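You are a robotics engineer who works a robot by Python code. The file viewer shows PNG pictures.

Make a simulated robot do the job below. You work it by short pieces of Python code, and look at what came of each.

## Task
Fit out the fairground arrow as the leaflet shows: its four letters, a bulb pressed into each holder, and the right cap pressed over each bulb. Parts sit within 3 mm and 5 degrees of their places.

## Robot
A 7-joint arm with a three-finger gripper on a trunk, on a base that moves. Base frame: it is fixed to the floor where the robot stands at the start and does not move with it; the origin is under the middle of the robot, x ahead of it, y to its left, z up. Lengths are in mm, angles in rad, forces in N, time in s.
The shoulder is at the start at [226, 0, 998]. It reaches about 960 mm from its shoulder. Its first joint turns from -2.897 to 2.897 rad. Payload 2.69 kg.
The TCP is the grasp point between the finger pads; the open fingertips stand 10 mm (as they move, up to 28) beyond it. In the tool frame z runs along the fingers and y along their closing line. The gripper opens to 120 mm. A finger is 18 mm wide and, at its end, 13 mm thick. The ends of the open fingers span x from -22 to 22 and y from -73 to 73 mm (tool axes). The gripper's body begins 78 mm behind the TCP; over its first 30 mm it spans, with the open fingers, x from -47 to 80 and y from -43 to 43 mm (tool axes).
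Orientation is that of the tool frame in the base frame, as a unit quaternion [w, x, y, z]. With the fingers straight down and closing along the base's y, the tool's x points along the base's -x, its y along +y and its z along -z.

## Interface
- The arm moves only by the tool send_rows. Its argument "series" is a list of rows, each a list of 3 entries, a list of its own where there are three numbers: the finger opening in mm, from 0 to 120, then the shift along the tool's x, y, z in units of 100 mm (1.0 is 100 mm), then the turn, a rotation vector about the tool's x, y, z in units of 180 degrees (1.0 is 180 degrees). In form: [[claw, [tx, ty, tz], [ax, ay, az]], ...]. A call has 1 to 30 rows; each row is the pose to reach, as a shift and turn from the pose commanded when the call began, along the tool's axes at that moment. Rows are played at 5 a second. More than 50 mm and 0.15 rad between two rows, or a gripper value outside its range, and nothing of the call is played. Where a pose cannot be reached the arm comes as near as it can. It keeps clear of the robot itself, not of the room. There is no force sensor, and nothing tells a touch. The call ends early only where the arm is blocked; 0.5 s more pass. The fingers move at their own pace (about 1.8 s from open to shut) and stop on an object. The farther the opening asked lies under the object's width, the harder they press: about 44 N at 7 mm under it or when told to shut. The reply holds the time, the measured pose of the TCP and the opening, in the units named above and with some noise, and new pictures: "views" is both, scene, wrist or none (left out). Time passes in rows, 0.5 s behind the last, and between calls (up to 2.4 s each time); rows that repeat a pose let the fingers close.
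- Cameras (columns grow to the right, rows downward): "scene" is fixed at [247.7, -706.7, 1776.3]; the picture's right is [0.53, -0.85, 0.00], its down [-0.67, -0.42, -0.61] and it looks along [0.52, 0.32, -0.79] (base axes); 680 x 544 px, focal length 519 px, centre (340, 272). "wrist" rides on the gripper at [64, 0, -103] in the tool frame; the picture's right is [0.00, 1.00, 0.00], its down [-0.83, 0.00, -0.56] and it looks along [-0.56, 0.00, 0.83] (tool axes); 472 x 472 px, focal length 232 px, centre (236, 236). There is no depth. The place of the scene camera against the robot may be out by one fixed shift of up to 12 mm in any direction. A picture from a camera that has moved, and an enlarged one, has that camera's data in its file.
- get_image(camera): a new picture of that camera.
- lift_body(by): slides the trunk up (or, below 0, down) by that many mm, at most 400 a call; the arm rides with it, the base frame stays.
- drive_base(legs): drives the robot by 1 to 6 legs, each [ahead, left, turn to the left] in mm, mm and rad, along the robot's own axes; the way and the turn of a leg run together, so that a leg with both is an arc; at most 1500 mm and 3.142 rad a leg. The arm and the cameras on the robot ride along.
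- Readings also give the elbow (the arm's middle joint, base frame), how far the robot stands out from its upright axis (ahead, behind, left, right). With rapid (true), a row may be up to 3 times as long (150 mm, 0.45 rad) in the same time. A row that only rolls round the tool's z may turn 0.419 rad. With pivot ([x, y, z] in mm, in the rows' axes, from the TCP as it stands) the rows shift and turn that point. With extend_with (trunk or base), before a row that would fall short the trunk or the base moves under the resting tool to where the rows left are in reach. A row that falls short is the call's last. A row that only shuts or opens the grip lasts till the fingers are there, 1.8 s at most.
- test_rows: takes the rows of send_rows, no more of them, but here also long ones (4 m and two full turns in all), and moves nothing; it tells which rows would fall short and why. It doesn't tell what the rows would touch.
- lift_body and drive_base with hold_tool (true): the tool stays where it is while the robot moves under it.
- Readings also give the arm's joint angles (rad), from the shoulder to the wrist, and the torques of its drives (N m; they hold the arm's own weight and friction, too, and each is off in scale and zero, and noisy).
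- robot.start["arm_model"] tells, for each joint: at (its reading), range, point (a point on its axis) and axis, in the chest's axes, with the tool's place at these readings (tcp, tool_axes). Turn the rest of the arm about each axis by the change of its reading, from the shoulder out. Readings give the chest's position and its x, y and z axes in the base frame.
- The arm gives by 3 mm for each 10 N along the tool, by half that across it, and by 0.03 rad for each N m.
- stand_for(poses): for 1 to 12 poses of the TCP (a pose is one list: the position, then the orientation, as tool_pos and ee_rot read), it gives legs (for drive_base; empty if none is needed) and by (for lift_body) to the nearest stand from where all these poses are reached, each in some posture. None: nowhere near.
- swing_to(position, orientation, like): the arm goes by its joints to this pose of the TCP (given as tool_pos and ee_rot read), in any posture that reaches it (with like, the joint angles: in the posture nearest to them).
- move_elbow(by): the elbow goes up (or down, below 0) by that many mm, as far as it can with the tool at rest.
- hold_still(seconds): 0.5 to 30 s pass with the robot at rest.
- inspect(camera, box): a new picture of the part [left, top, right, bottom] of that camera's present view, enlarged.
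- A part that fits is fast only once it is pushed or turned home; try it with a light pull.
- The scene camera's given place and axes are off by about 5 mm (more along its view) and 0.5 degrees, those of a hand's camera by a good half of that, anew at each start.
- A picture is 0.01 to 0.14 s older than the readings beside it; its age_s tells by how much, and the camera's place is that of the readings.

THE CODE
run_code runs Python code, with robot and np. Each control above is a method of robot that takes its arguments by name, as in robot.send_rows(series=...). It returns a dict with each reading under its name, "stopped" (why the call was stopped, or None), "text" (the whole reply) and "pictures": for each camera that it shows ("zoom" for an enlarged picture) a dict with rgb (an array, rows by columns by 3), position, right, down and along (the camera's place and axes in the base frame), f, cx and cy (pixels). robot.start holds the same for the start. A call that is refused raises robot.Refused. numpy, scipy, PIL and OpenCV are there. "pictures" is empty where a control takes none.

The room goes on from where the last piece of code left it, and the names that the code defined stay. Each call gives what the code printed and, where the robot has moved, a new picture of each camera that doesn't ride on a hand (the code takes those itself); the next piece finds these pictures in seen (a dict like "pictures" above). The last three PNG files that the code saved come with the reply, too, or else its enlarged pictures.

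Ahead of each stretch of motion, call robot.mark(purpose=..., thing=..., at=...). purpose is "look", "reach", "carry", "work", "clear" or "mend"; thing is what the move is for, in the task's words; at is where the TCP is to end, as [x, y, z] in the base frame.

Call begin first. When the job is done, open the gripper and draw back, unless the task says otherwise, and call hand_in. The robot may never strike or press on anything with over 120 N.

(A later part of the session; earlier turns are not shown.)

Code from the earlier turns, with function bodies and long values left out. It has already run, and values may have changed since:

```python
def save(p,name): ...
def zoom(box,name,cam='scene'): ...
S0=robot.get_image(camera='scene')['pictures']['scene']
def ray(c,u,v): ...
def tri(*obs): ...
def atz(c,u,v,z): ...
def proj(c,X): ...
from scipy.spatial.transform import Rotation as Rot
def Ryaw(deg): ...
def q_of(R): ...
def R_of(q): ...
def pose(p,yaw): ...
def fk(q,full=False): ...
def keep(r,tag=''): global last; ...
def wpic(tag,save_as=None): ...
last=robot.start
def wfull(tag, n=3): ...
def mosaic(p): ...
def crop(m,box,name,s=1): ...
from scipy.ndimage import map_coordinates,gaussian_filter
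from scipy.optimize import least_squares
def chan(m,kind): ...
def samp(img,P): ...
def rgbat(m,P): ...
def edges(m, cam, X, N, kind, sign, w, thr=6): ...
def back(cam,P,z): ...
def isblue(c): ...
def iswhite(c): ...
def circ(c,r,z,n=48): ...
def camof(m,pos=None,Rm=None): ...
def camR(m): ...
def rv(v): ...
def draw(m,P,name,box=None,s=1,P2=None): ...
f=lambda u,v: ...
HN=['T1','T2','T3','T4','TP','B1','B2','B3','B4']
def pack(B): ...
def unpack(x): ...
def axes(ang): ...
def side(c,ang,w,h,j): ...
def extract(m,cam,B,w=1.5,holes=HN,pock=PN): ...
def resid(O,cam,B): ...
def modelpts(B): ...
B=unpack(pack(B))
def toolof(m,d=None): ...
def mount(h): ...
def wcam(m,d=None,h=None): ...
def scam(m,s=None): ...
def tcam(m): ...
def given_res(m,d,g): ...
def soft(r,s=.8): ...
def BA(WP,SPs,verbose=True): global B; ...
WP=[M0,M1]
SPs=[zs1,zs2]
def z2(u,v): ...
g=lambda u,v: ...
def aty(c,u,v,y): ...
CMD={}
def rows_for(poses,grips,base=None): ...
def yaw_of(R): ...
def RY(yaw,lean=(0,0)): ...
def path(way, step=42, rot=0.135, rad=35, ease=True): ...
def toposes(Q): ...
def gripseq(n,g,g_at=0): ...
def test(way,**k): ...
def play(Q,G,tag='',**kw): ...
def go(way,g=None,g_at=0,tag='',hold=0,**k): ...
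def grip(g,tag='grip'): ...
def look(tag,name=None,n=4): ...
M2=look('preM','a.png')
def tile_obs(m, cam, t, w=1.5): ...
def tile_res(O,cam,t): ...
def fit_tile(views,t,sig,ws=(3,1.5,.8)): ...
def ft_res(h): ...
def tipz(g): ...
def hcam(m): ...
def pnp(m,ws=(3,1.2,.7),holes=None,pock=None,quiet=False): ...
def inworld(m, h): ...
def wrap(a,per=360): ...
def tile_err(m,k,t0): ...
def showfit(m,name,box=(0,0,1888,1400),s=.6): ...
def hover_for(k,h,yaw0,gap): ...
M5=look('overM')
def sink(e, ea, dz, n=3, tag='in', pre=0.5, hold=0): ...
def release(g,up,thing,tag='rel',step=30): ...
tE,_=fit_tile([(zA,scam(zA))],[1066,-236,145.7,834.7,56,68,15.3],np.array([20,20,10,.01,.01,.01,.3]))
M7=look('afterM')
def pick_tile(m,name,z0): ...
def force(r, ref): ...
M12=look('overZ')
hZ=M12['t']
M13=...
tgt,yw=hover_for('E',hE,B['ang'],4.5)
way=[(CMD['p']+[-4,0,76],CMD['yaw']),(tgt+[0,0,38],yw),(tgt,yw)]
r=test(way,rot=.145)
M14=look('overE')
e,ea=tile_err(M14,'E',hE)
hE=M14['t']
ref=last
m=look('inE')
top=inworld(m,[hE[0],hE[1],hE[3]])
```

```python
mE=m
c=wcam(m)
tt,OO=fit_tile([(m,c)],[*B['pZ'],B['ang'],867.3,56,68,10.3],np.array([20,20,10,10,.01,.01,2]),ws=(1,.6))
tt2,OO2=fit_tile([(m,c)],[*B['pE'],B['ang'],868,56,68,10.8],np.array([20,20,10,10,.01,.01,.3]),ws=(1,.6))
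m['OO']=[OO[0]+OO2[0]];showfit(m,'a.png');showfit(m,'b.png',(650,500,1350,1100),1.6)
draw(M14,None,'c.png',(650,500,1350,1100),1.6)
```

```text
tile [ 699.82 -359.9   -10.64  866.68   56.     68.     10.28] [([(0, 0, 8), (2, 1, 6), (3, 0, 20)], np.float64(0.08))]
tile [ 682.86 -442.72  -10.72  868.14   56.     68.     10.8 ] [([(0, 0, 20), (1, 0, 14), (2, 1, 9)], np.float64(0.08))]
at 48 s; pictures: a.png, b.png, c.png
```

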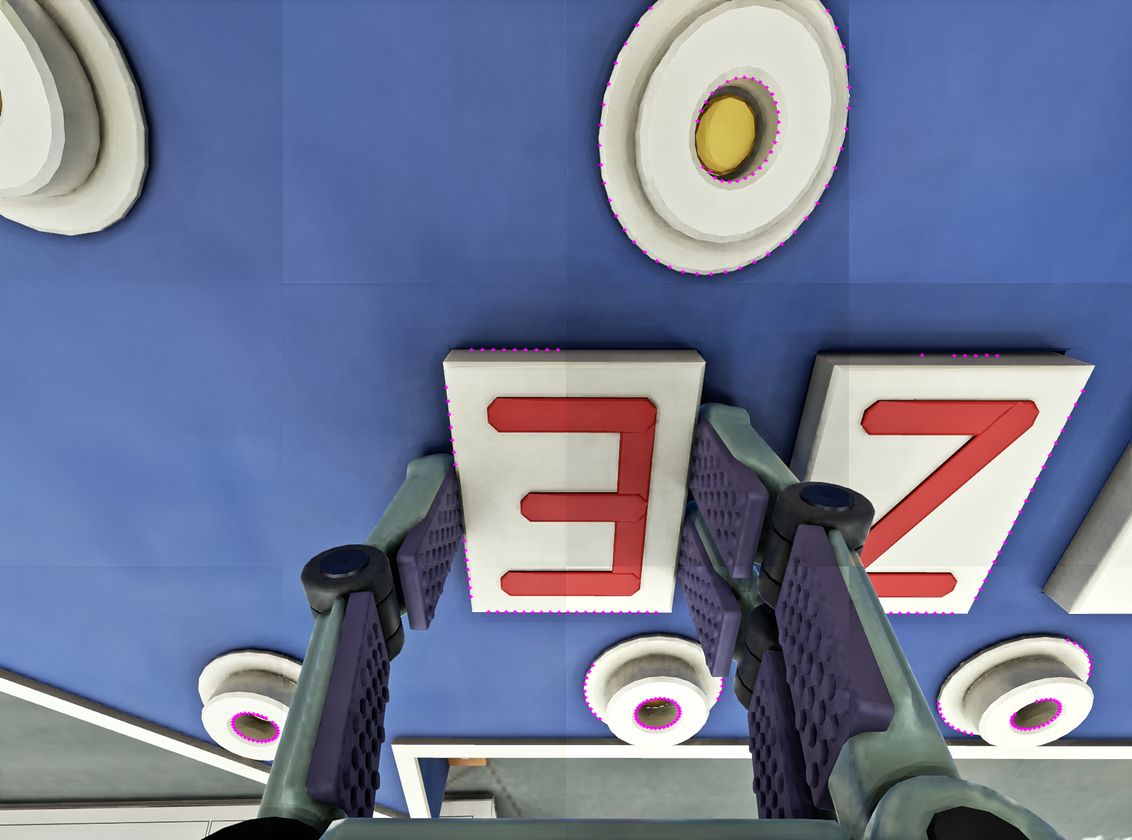

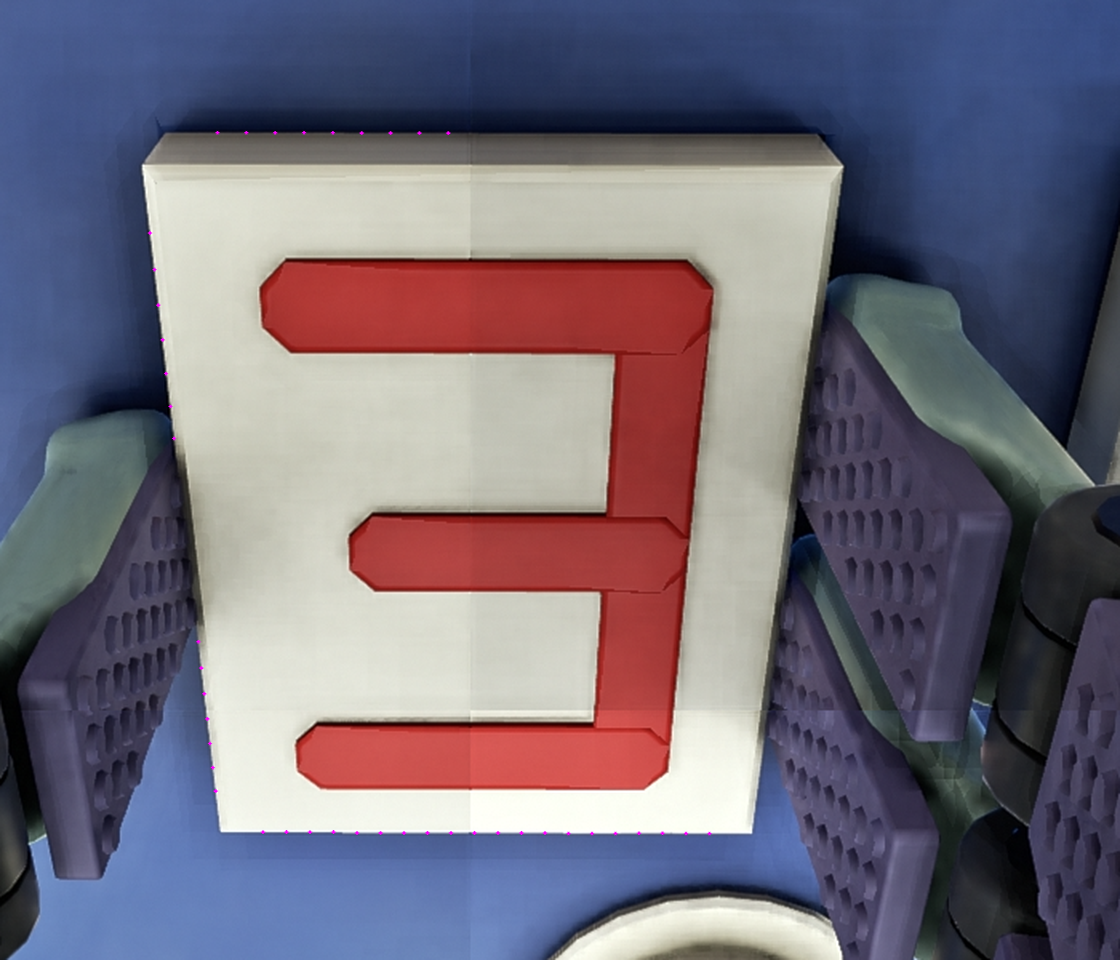

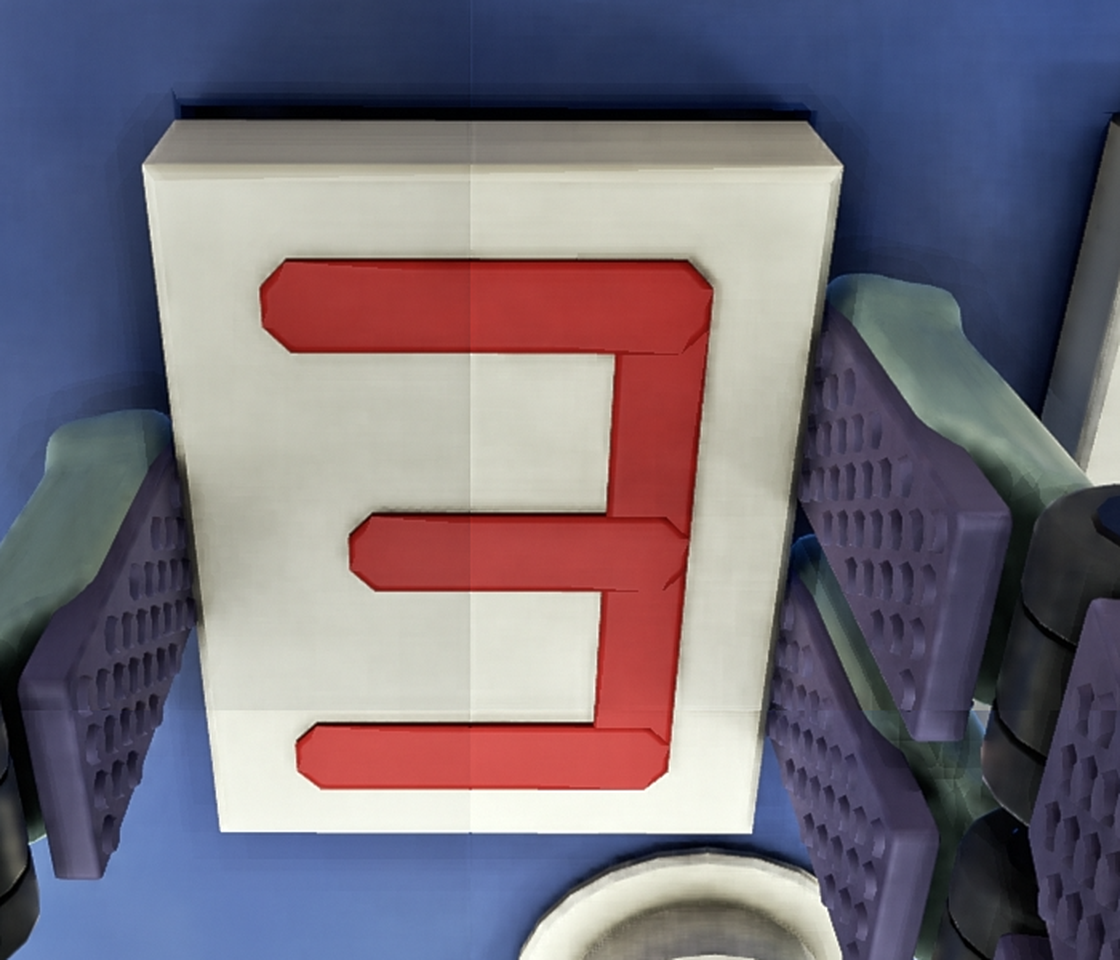

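```python
release(70,48,'letter E')
M15=look('afterE');pnp(M15);WP.append(M15);BA(WP,SPs)
c=wcam(M15)
tt2,OO2=fit_tile([(M15,c)],[*B['pE'],B['ang'],867.5,56,68,10.3],np.array([20,20,10,10,.01,.01,2]),ws=(1,.6))
M15['OO']=OO2;showfit(M15,'c.png')
zT=zoom([195,175,305,263],'a.png')
crop(M2,(820,900,1400,1400),'b.png',2)
```

```text
rel stop None t 49.9 pos [681.8, -442.5, 932.5] q [0.0, 0.093, 0.996, 0.001] grip 70.5 
   J [1.953, 1.925, -1.117, 2.075, 2.108, -1.765, 0.445] elbow [334.8, -502.9, 1079.6] chest [331.3, -182.3, 941.8] 
   tq [0.6, 13.71, 7.6, -3.77, -0.22, -0.04, 0.13]
   err [-1.18 -0.45 -0.84] mrad [ 1.99 -0.19  4.02] rows 3
pnp afterE 210 mad 0.14 d [ 0.31  0.44  0.58 -1.04  0.25 -1.15] sd [0.05 0.05 0.04] 
    true-cmd [-0.87 -0.01 -0.26] mrad [0.95 0.06 2.88] ['B3', 'B4', 'T2', 'T3']
{'T1': [804.15, -194.11], 'T2': [781.93, -311.81], 'T3': [759.7, -429.55], 'T4': [742.49, -558.41], 'TP': [643.58, -651.55], 'B1': [660.92, -167.01], 'B2': [638.66, -284.77], 'B3': [616.42, -402.5], 'B4': [585.46, -528.74], 'pM': [729.66, -195.23], 'pA': [714.03, -277.57], 'pZ': [698.44, -360.04], 'pE': [682.94, -442.47], 'zb': 859.33, 'ht': 10.97, 'rh': 6.99, 'rf': 22.86, 'tf': 0.28, 'ang': -10.67, 'pw': 57.24, 'ph': 69.12, 'zp': -2.21}
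H [-0.23 -1.61 -0.33  2.05 -2.46 -1.67] +- [0.24 0.16 0.93 0.48 0.54 1.35]
G [-0.   -0.53 -1.78  0.33 -0.3  -4.8 ]
S [-6.25  2.33 -5.31  7.71 -7.86  6.58] sd zb 1.0 sd xy [0.33 0.32]
start 603 mad px 0.27 [-0.09 -0.07  0.02  0.07 -0.17  1.33]
after drive 674 mad px 0.13 [-1.13 -1.16 -1.16 -0.2  -0.14  1.43]
preM 68 mad px 0.29 [ 0.36 -0.77 -0.29  0.93 -1.1   0.96]
overM 231 mad px 0.19 [ 0.64  1.08  0.65  1.48 -0.29 -0.56]
afterM 255 mad px 0.14 [-0.75  0.49  0.75  0.36 -0.13 -1.12]
overA 264 mad px 0.18 [ 0.38 -0.    0.26  1.03 -0.38 -1.07]
overZ 190 mad px 0.23 [ 0.49  0.39 -0.78  0.6   0.4  -0.41]
overE 192 mad px 0.14 [ 0.92  0.64  0.01 -0.41  1.59  0.71]
afterE 210 mad px 0.12 [ 0.07  0.36  0.64 -0.86 -0.13 -1.06]
scene 626 0.16
scene 353 0.13
tile [ 682.63 -442.84  -10.67  867.48   56.     68.     10.06] [([(0, 0, 20), (1, 0, 20), (2, 1, 20), (3, 0, 20)], np.float64(0.08))]
at 50 s; pictures: scene, c.png, a.png, b.png
```

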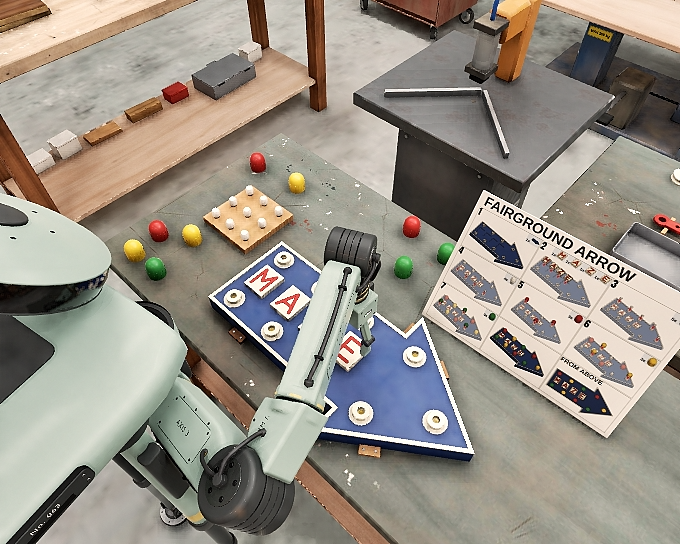

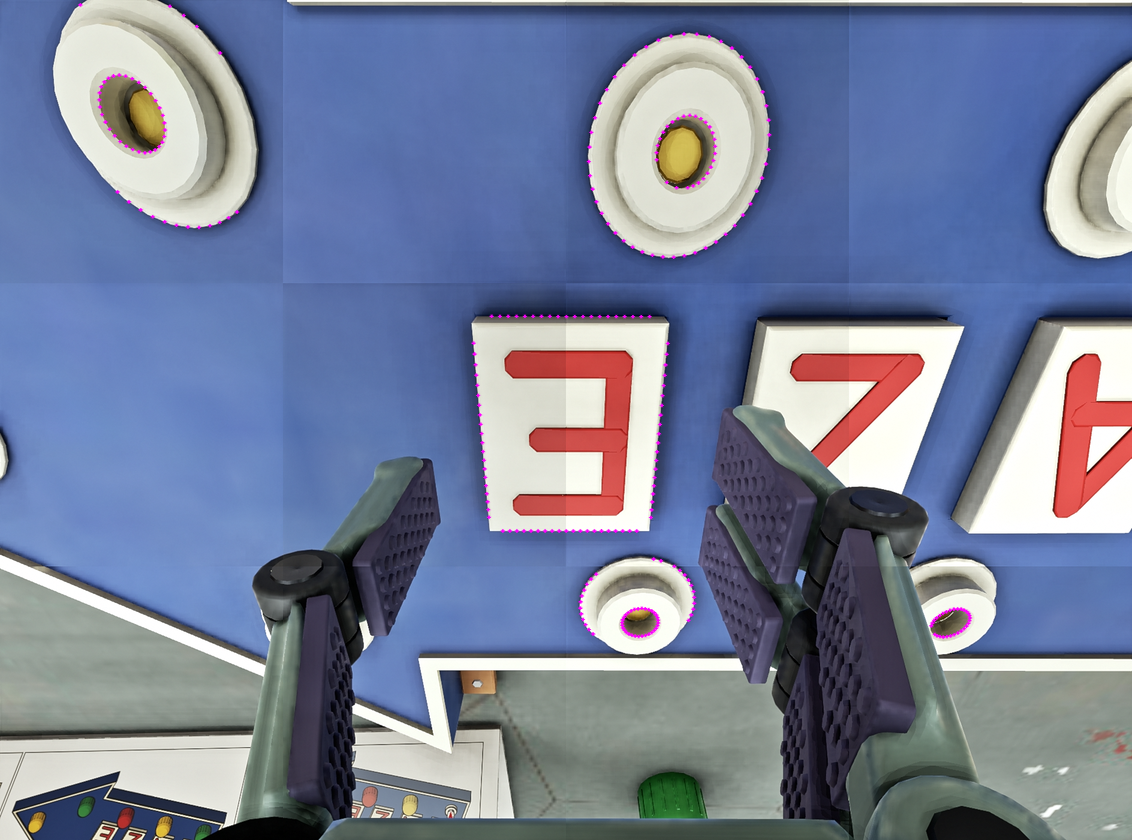

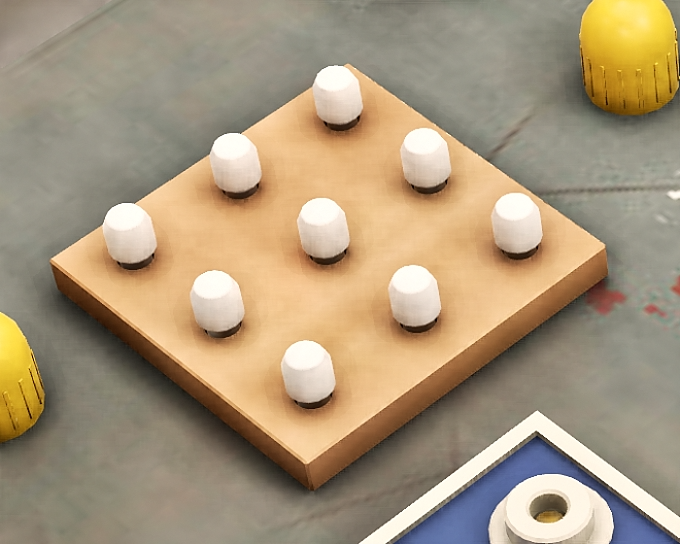

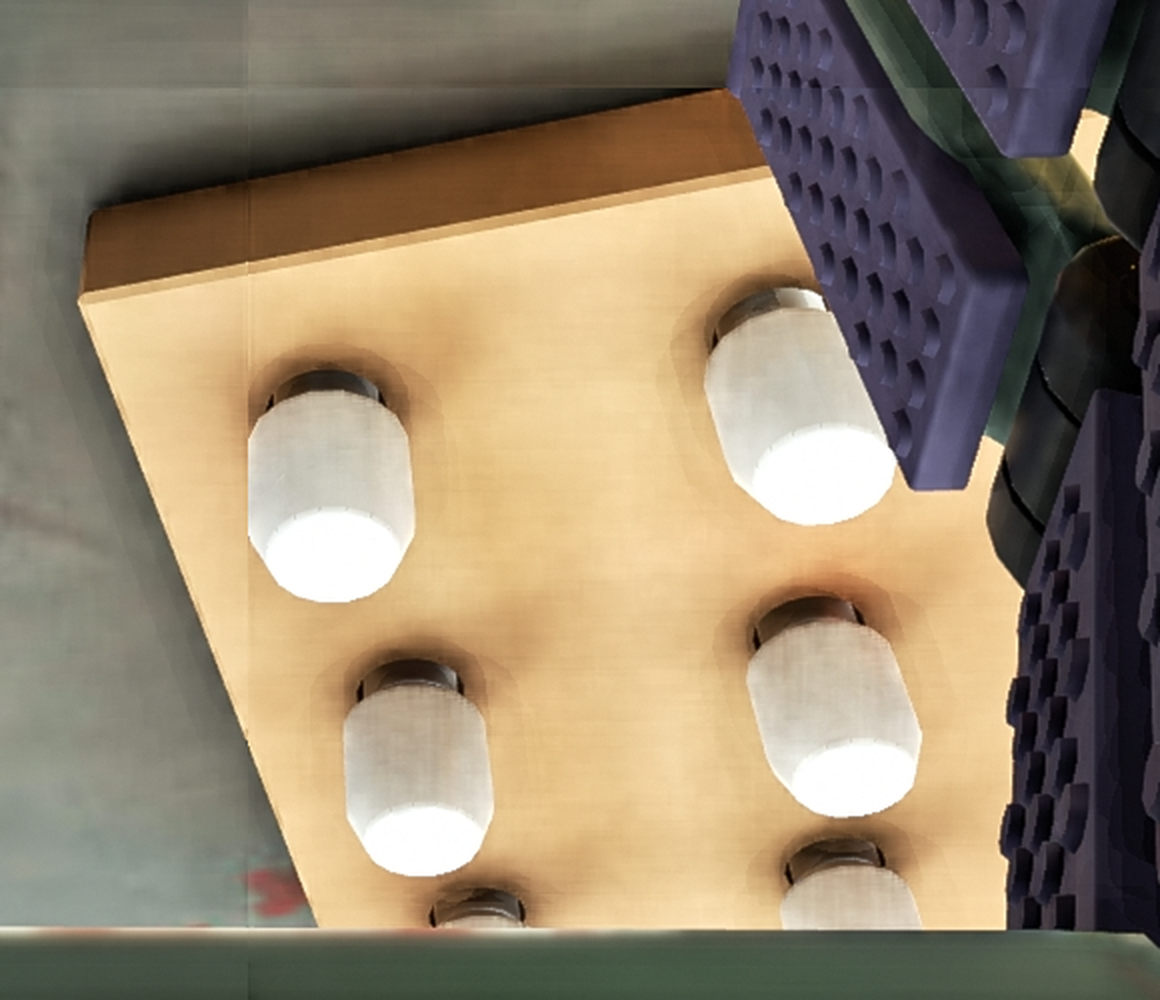

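```python
sT=scam(zT);w2=wcam(M2);g=lambda u,v:(w2,820+u/2,900+v/2)
for a,b in[((305,353),(335,555)),((215,283),(825,475)),((412,277),(421,841)),((321,210),(856,778)),((309,462),(79,300)),((313,490),(92,211))]:print(tri((sT,*a),g(*b)))
src7=r'''
def silh(cam,c,prof,n=64):
    # outline (convex hull) of a body of revolution: profile list of (r,z) about the vertical through c
    a=np.arange(n)*2*np.pi/n;X=np.vstack([np.c_[c[0]+r*np.cos(a),c[1]+r*np.sin(a),np.full(n,c[2]+z)] for r,z in prof])
    P=proj(cam,X);from scipy.spatial import ConvexHull
    h=ConvexHull(P);return P[h.vertices],h.equations
def outline_pts(H,step=4):
    H=np.vstack([H,H[:1]]);s=np.r_[0,np.cumsum(np.linalg.norm(np.diff(H,axis=0),axis=1))];t=np.arange(0,s[-1],step)
    return np.c_[np.interp(t,s,H[:,0]),np.interp(t,s,H[:,1])]
def hull_dist(eq,P):
    D=P@eq[:,:2].T+eq[:,2];i=D.argmax(1);return D.max(1),eq[i,:2]
def edge2d(img,P,n,W,sign,thr):
    t=np.arange(-W,W+.01,.25);v=samp(img,P[:,None]+n[:,None]*t[None,:,None]);g=v[:,4:]-v[:,:-4];g=g*sign if sign else np.abs(g);tt=t[2:-2]
    i=g.argmax(1);gm=g.max(1);ok=(gm>thr)&(i>1)&(i<len(tt)-2);o=np.zeros(len(P))
    for k in range(len(P)):
        a,b=max(0,i[k]-4),min(len(tt),i[k]+5);ww=np.clip(g[k,a:b]-.5*gm[k],0,None)+1e-9;o[k]=(ww*tt[a:b]).sum()/ww.sum()
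    H,Wd=img.shape;ok&=(P[:,0]>W)&(P[:,1]>W)&(P[:,0]<Wd-W)&(P[:,1]<H-W)
    return P+n*o[:,None],ok
def bulbprof(s): return [(s[1],0),(s[0],-s[2]),(s[0],-s[3])]   # r, r top, chamfer height, head length
def bulb_obs(m,cam,c,s,W):
    H,eq=silh(cam,c,bulbprof(s));P=outline_pts(H,3);_,n=hull_dist(eq,P)
    P,ok=edge2d(chan(m,'W'),P,n,W,-1,5);ci=rgbat(m,P-n*3);ok&=(ci.min(1)>95)&(ci.max(1)-ci.min(1)<.2*ci.max(1))
    return P[ok]
def bulb_res(P,cam,c,s): return hull_dist(silh(cam,c,bulbprof(s))[1],P)[0]
'''
exec(src7)
```

```text
(array([823.98, -62.11, 858.13]), [0.37, 0.37])
(array([834.81,  -8.19, 857.42]), [0.24, 0.24])
(array([877.65, -72.58, 858.62]), [0.44, 0.44])
(array([888.51, -18.22, 857.74]), [0.15, 0.15])
(array([795.68, -82.35, 834.33]), [0.35, 0.35])
(array([795.14, -81.72, 817.91]), [0.25, 0.25])
at 50 s; pictures: none, as the robot has not moved
```

```python
def grid(x):  # x0,y0,z,ang,pitch
    a=np.radians(x[3]);u=np.array([np.cos(a),np.sin(a),0]);v=np.array([-np.sin(a),np.cos(a),0])
    return {(i,j):x[:3]+x[4]*(i*u+j*v) for i in range(3) for j in range(3)}
x=np.array([824,-62.1,858,-11,55,9,6.5,3,17.])
views=[(zT,scam(zT),list(grid(x))),(M2,wcam(M2),[(0,0),(1,0),(1,1)]),(M5,wcam(M5),[(0,0),(1,0)]),(M7,wcam(M7),[(0,1),(1,1)])]
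for W in (6,3,2):
    G=grid(x);OB=[(c,k,bulb_obs(m,c,G[k],x[5:],W),m) for m,c,ks in views for k in ks]
    x=least_squares(lambda x:np.concatenate([soft(bulb_res(P,c,grid(x)[k],x[5:]),1) for c,k,P,m in OB if len(P)]),x).x
print(x,[(k,len(P),np.median(np.abs(bulb_res(P,c,grid(x)[k],x[5:]))).round(2)) for c,k,P,m in OB if len(P)])
BG=grid(x);BS=x[5:].copy();print(BG)
draw(M2,np.vstack([P for c,k,P,m in OB if m is M2]),'a.png',(820,900,1400,1400),2,P2=np.vstack([proj(wcam(M2),circ(BG[k],r,z,24)[0]) for k in[(0,0)] for r,z in[(6.5,834.5),(BS[0],BG[k][2]-BS[3])]]))
draw(zT,np.vstack([P for c,k,P,m in OB if m is zT]),'b.png',s=1.6)
crop(M12,(1200,0,1700,480),'c.png',2)
```

```text
[823.44 -62.38 858.53 -10.58  54.89   9.74   7.4    5.07  16.94] [((0, 0), 53, np.float64(0.22)), ((0, 1), 50, np.float64(0.23)), ((0, 2), 45, np.float64(0.15)), ((1, 0), 49, np.float64(0.15)), ((1, 1), 42, np.float64(0.16)), ((1, 2), 42, np.float64(0.18)), ((2, 0), 46, np.float64(0.18)), ((2, 1), 45, np.float64(0.18)), ((2, 2), 46, np.float64(0.27)), ((0, 0), 98, np.float64(0.2)), ((1, 0), 67, np.float64(0.24)), ((1, 1), 70, np.float64(0.27)), ((0, 0), 110, np.float64(0.34)), ((1, 0), 31, np.float64(0.23)), ((0, 1), 88, np.float64(0.23)), ((1, 1), 74, np.float64(0.29))]
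{(0, 0): array([823.44, -62.38, 858.53]), (0, 1): array([833.52,  -8.42, 858.53]), (0, 2): array([843.61,  45.54, 858.53]), (1, 0): array([877.4 , -72.47, 858.53]), (1, 1): array([887.48, -18.51, 858.53]), (1, 2): array([897.57,  35.45, 858.53]), (2, 0): array([931.36, -82.55, 858.53]), (2, 1): array([941.44, -28.59, 858.53]), (2, 2): array([951.53,  25.37, 858.53])}
at 50 s; pictures: a.png, b.png, c.png
```

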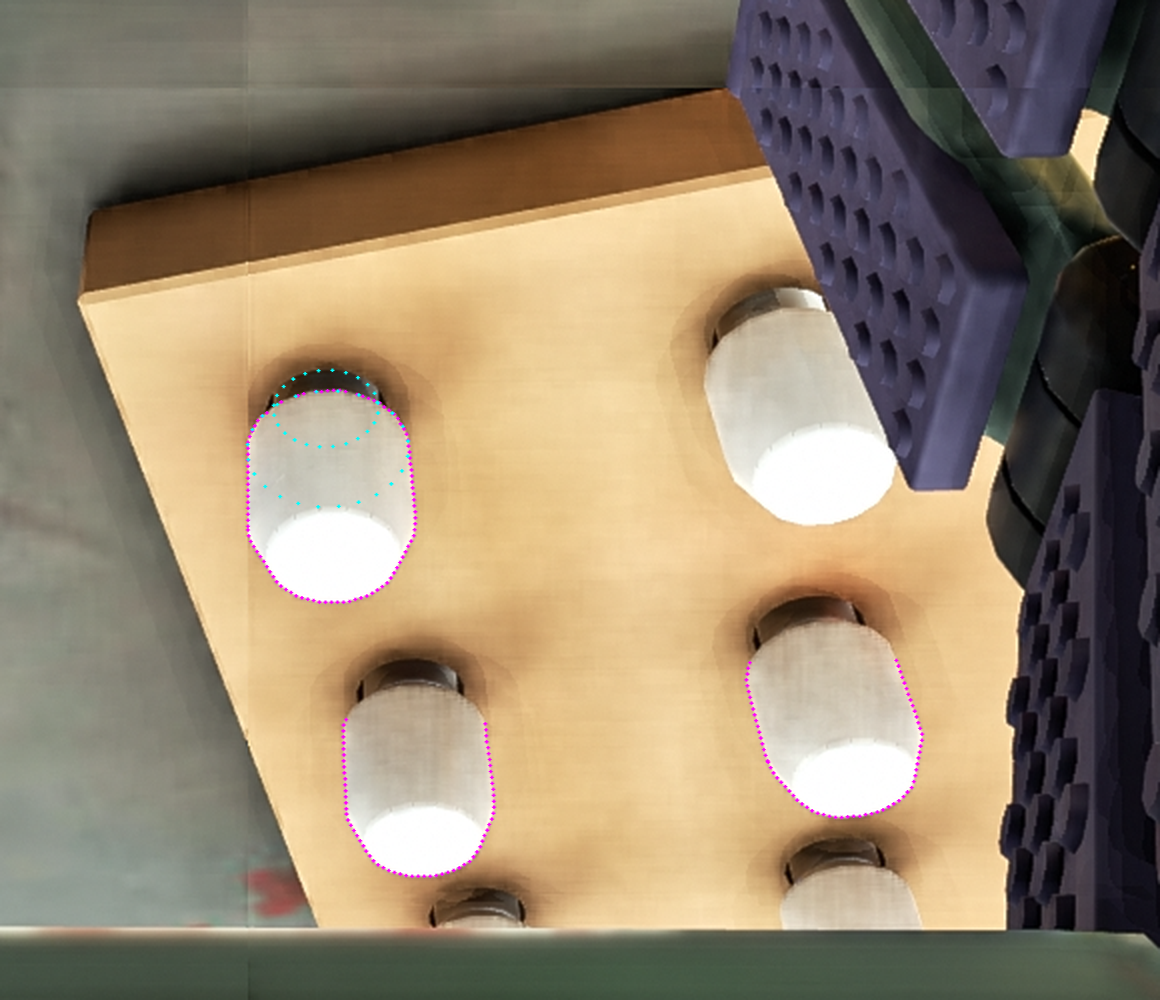

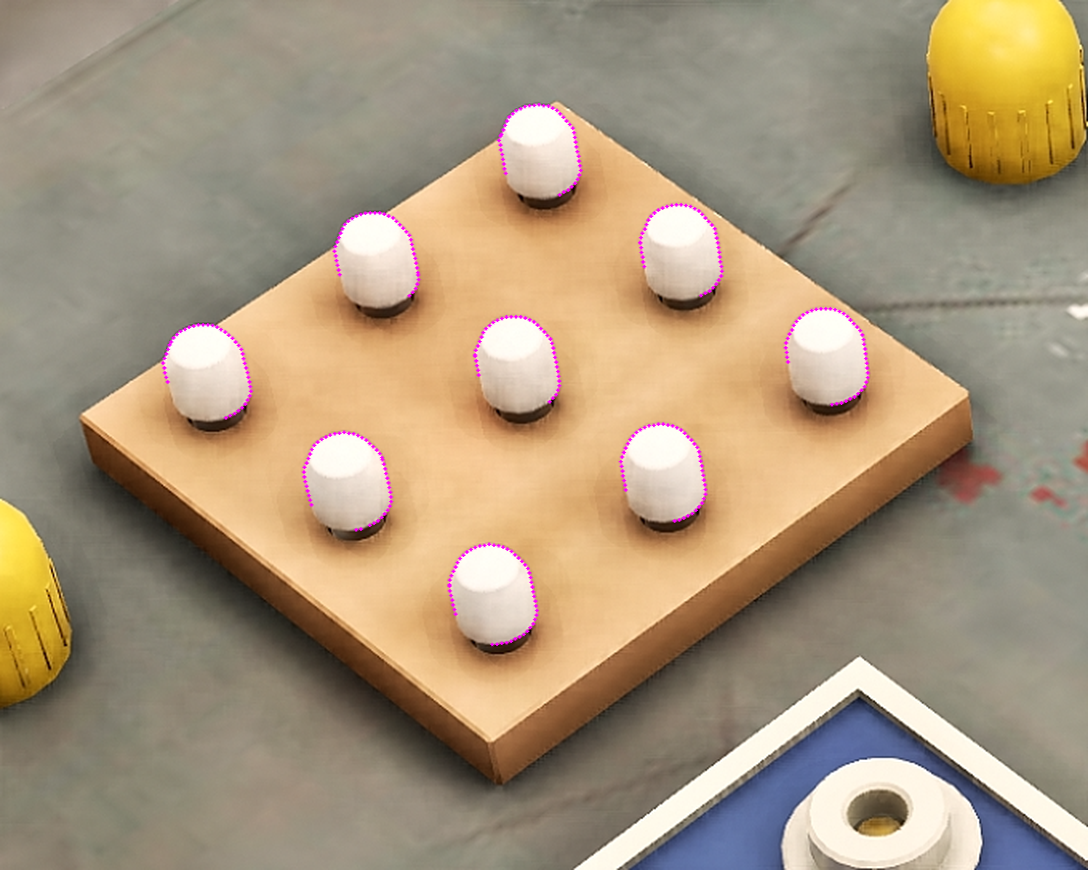

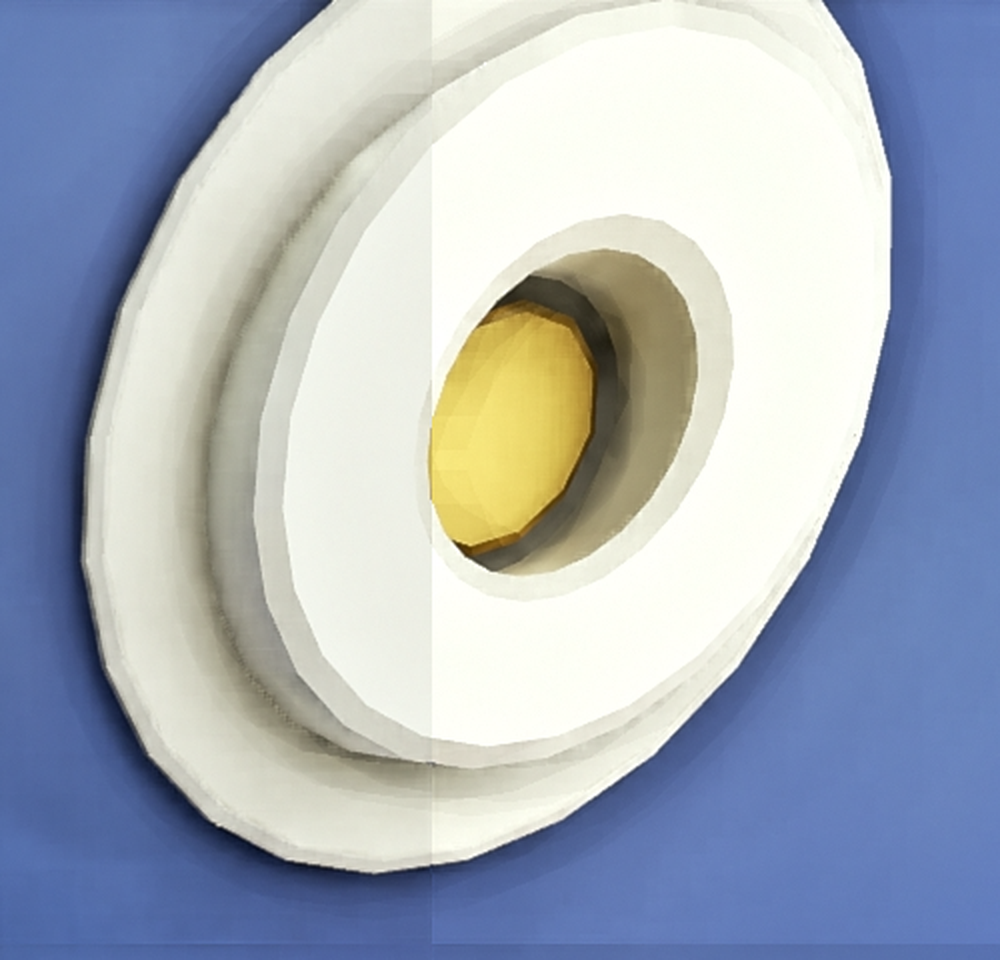

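```python
YB=-10.6;GZ=12.5   # bulb top this far under the TCP
def fit_bulb(m,c0,sz=1.0,Ws=(14,6,3,2),cam=None,quiet=False):
    cam=hcam(m) if cam is None else cam;c0=np.array(c0,float);c=c0.copy()
    for W in Ws:
        P=bulb_obs(m,cam,c,BS,W)
        c=least_squares(lambda x:np.r_[soft(bulb_res(P,cam,x,BS),max(1,W/3)),(x-c0)/[20,20,sz]],c).x
    m['BP']=P
    if not quiet: print('bulb',c,len(P),np.median(np.abs(bulb_res(P,cam,c,BS))).round(2))
    return c
def reach_bulb(ij,mid=None):
    b=BG[ij];tgt=b+[0,0,GZ]
    robot.mark(purpose='reach',thing='bulb',at=tgt.tolist())
    way=(mid or [])+[(np.r_[b[:2],935],YB),(tgt,YB)]
    go(way,g=36,tag='atBulb',rad=40)
    m=look('atBulb');c=fit_bulb(m,[0,0,-GZ]);draw(m,m['BP'],'a.png',(600,600,1300,1200),1.2);return m,c
mb,cb=reach_bulb((0,0))
```

```text
atBulb stop None t 52.9 pos [821.7, -63.8, 868.1] q [-0.001, 0.093, 0.996, 0.001] grip 35.7 
   J [0.803, 1.927, -1.34, 2.035, 1.991, -1.607, 1.47] elbow [687.8, -398.8, 1076.2] chest [331.5, -181.8, 944.4] 
   tq [1.14, 14.09, 9.15, -2.85, -0.29, -0.01, 0.06]
   err [-1.74 -1.42 -2.93] mrad [ 2.18  1.81 -1.2 ] rows 13
bulb [  3.89   2.48 -12.73] 43 0.32
at 53 s; pictures: scene, a.png
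```

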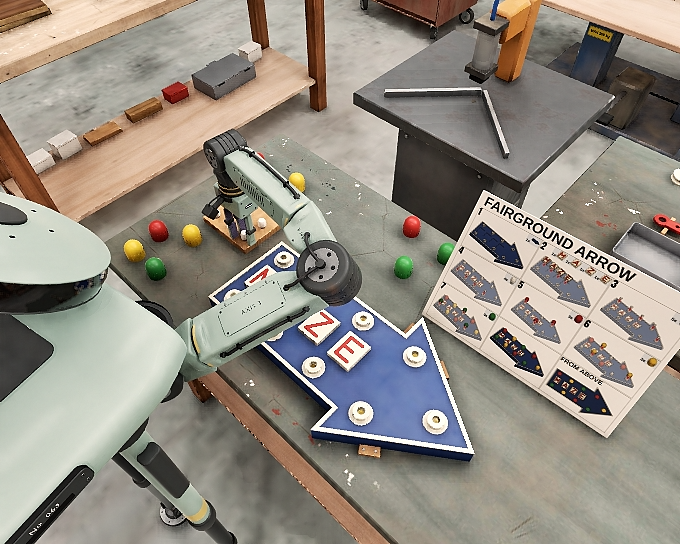

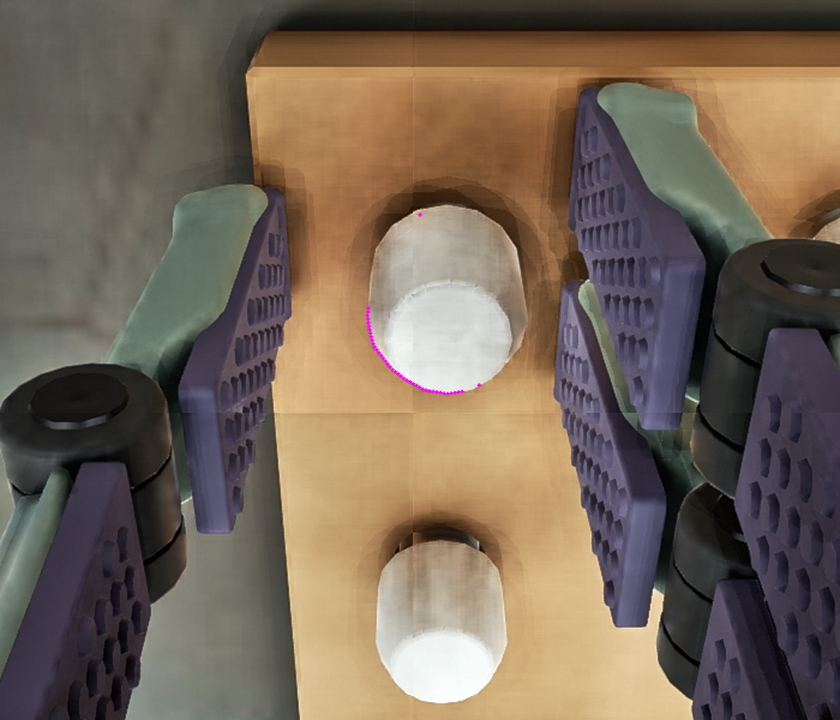

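```python
def satchan(m):
    if '_sat' not in m:
        a=gaussian_filter(m['rgb'].astype(np.float32),(.8,.8,0));m['_sat']=255*(a.min(2)+4)/(a.max(2)+4)
    return m['_sat']
def bulb_obs(m,cam,c,s,W):
    H,eq=silh(cam,c,bulbprof(s));P=outline_pts(H,3);_,n=hull_dist(eq,P)
    P,ok=edge2d(satchan(m),P,n,W,-1,5);ci=rgbat(m,P-n*3);co=rgbat(m,P+n*4)
    ok&=(ci.min(1)>70)&(ci.min(1)/ci.max(1).clip(1)>.62)&(co.min(1)/co.max(1).clip(1)<ci.min(1)/ci.max(1).clip(1)-.08)
    return P[ok]
cb=fit_bulb(mb,[3.9,2.5,-12.5],sz=2,Ws=(8,4,2))
c2=fit_bulb(mb,cb+[54.9,0,0],sz=2,Ws=(8,4,2));P2=mb['BP']
cb=fit_bulb(mb,[3.9,2.5,-12.5],sz=2,Ws=(8,4,2))
draw(mb,np.vstack([mb['BP'],P2]),'a.png',(600,600,1300,1250),1.4,P2=outline_pts(silh(hcam(mb),cb,bulbprof(BS))[0],12))
print(pnp(mb));print('world',inworld(mb,cb),inworld(mb,c2))
```

```text
bulb [ 2.01  2.49 -9.76] 143 0.32
bulb [56.44  2.59 -9.34] 129 0.25
bulb [ 2.01  2.49 -9.76] 143 0.32
pnp atBulb 0 mad None d [-0.3   0.21  0.   -1.58 -0.09 -0.15] sd [0.64 0.64 0.64] 
    true-cmd [-2.04 -1.2  -2.93] mrad [ 0.6   1.71 -1.36] []
(array([821.4 , -63.59, 868.1 ]), array([[-0.98,  0.19, -0.  ],
       [ 0.19,  0.98,  0.  ],
       [ 0.  ,  0.  , -1.  ]]))
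world [823.83 -61.51 858.34] [877.33 -71.49 858.67]
at 53 s; pictures: a.png
```

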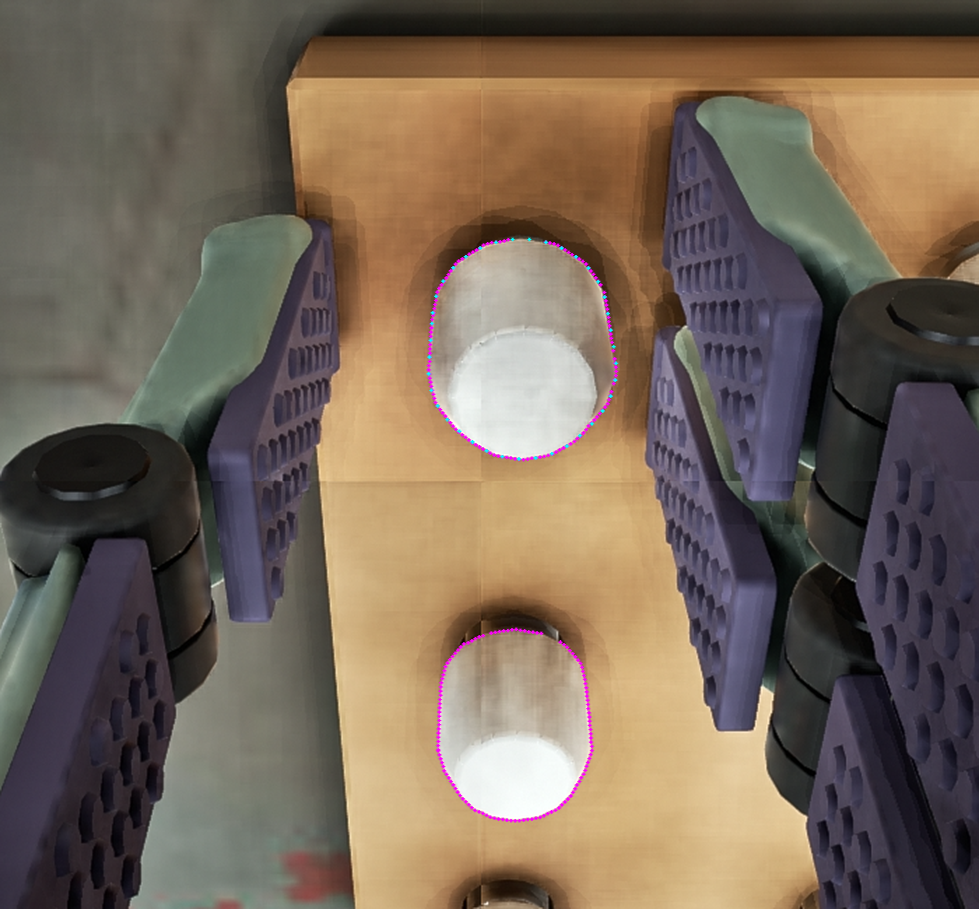

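```python
def close_on(c,gz,g_mid,g_end,tag):
    d=Rot.from_euler('z',CMD['yaw'],degrees=True).apply([c[0],c[1],c[2]+gz])
    q=np.r_[CMD['p']+d,CMD['yaw'],CMD['lean']]
    return play(np.array([q,q]),[g_mid,g_end],tag)
ref=last
close_on(cb,GZ,29,13,'gripBulb');print('F',force(last,ref))
mh=look('heldBulb');hb=fit_bulb(mh,[0,0,-GZ],sz=2,Ws=(10,4,2))
draw(mh,mh['BP'],'a.png',(600,600,1300,1250),1.4,P2=outline_pts(silh(hcam(mh),hb,bulbprof(BS))[0],12))
```

```text
gripBulb stop None t 54.2 pos [824.5, -61.4, 872.5] q [0.0, 0.093, 0.996, 0.001] grip 18.6 
   J [0.794, 1.93, -1.337, 2.019, 1.995, -1.613, 1.464] elbow [690.4, -396.2, 1078.2] chest [331.4, -181.8, 944.4] 
   tq [0.93, 14.37, 8.74, -3.09, -0.24, -0.08, 0.08]
   err [-1.38 -1.09 -1.27] mrad [ 1.99 -0.18 -1.2 ] rows 2
F [-0.46 -0.09  0.47]
bulb [ -0.56   0.45 -12.97] 104 0.3
at 54 s; pictures: scene, a.png
```

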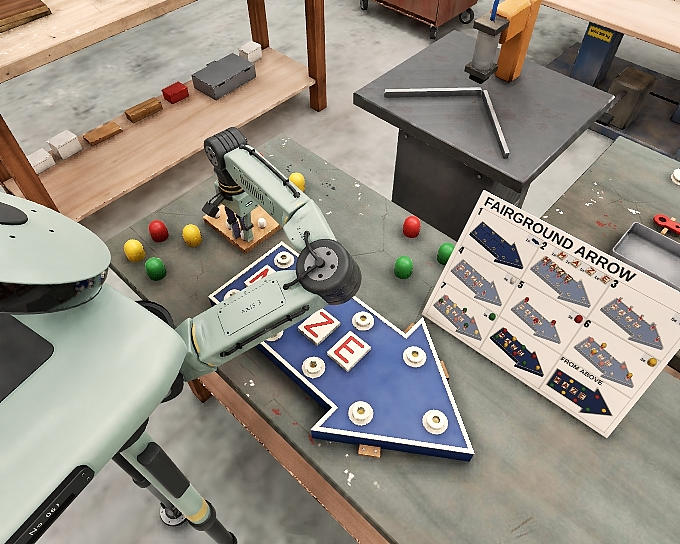

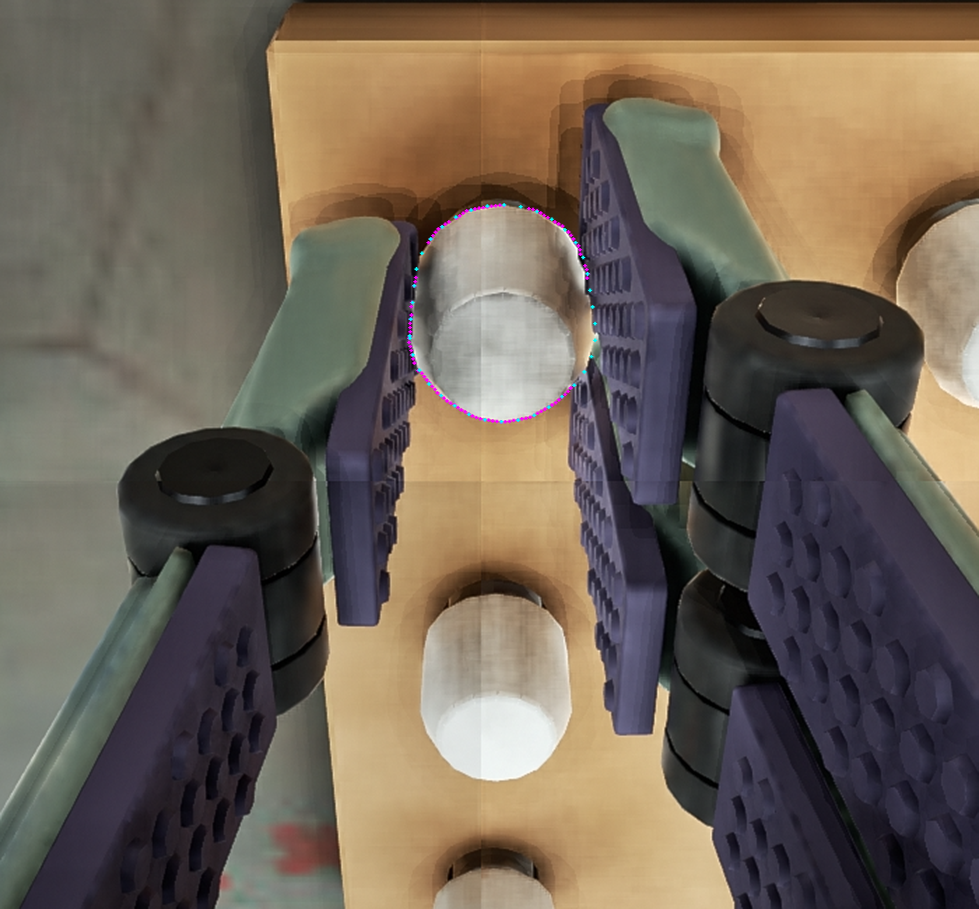

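```python
def over(k,h,z,yaw=None):
    yaw=YB if yaw is None else yaw
    o=Rot.from_euler('z',yaw,degrees=True).apply([h[0],h[1],0]);return np.r_[B[k]-o[:2],z]
tgt=over('T1',hb,928)
robot.mark(purpose='carry',thing='bulb',at=over('T1',hb,906).tolist())
go([(np.r_[CMD['p'][:2],945],YB),(tgt+[0,0,17],YB),(tgt,YB)],tag='overT1',rad=30)
m=look('overT1');HOLES=[k for k in HN if k!='T1'];pnp(m);h2=fit_bulb(m,hb,sz=.3,Ws=(4,2));showfit(m,'b.png')
draw(m,m['BP'],'a.png',(700,600,1200,1100),2)
u,v=proj(scam(S0),np.r_[B['T1'],890]);zz=zoom([u-50,v-40,u+50,v+40],'c.png');mo=m
```

```text
overT1 stop None t 56.1 pos [802.2, -195.1, 928.4] q [0.0, 0.093, 0.996, 0.001] grip 18.6 
   J [1.147, 1.878, -1.124, 2.051, 2.063, -1.798, 1.22] elbow [601.8, -476.9, 1067.0] chest [330.6, -181.4, 942.5] 
   tq [0.94, 14.33, 8.56, -3.4, -0.2, -0.04, 0.13]
   err [-2.42 -0.44  0.4 ] mrad [ 1.99 -0.18 -1.2 ] rows 7
pnp overT1 77 mad 0.11 d [ 0.78 -0.51 -0.64 -0.4   0.13 -0.09] sd [0.08 0.08 0.15] 
    true-cmd [-1.63 -0.95 -0.24] mrad [ 1.59 -0.06 -1.3 ] ['T1', 'T2']
bulb [ -0.43   0.47 -13.13] 34 0.28
at 56 s; pictures: scene, b.png, a.png, c.png
```

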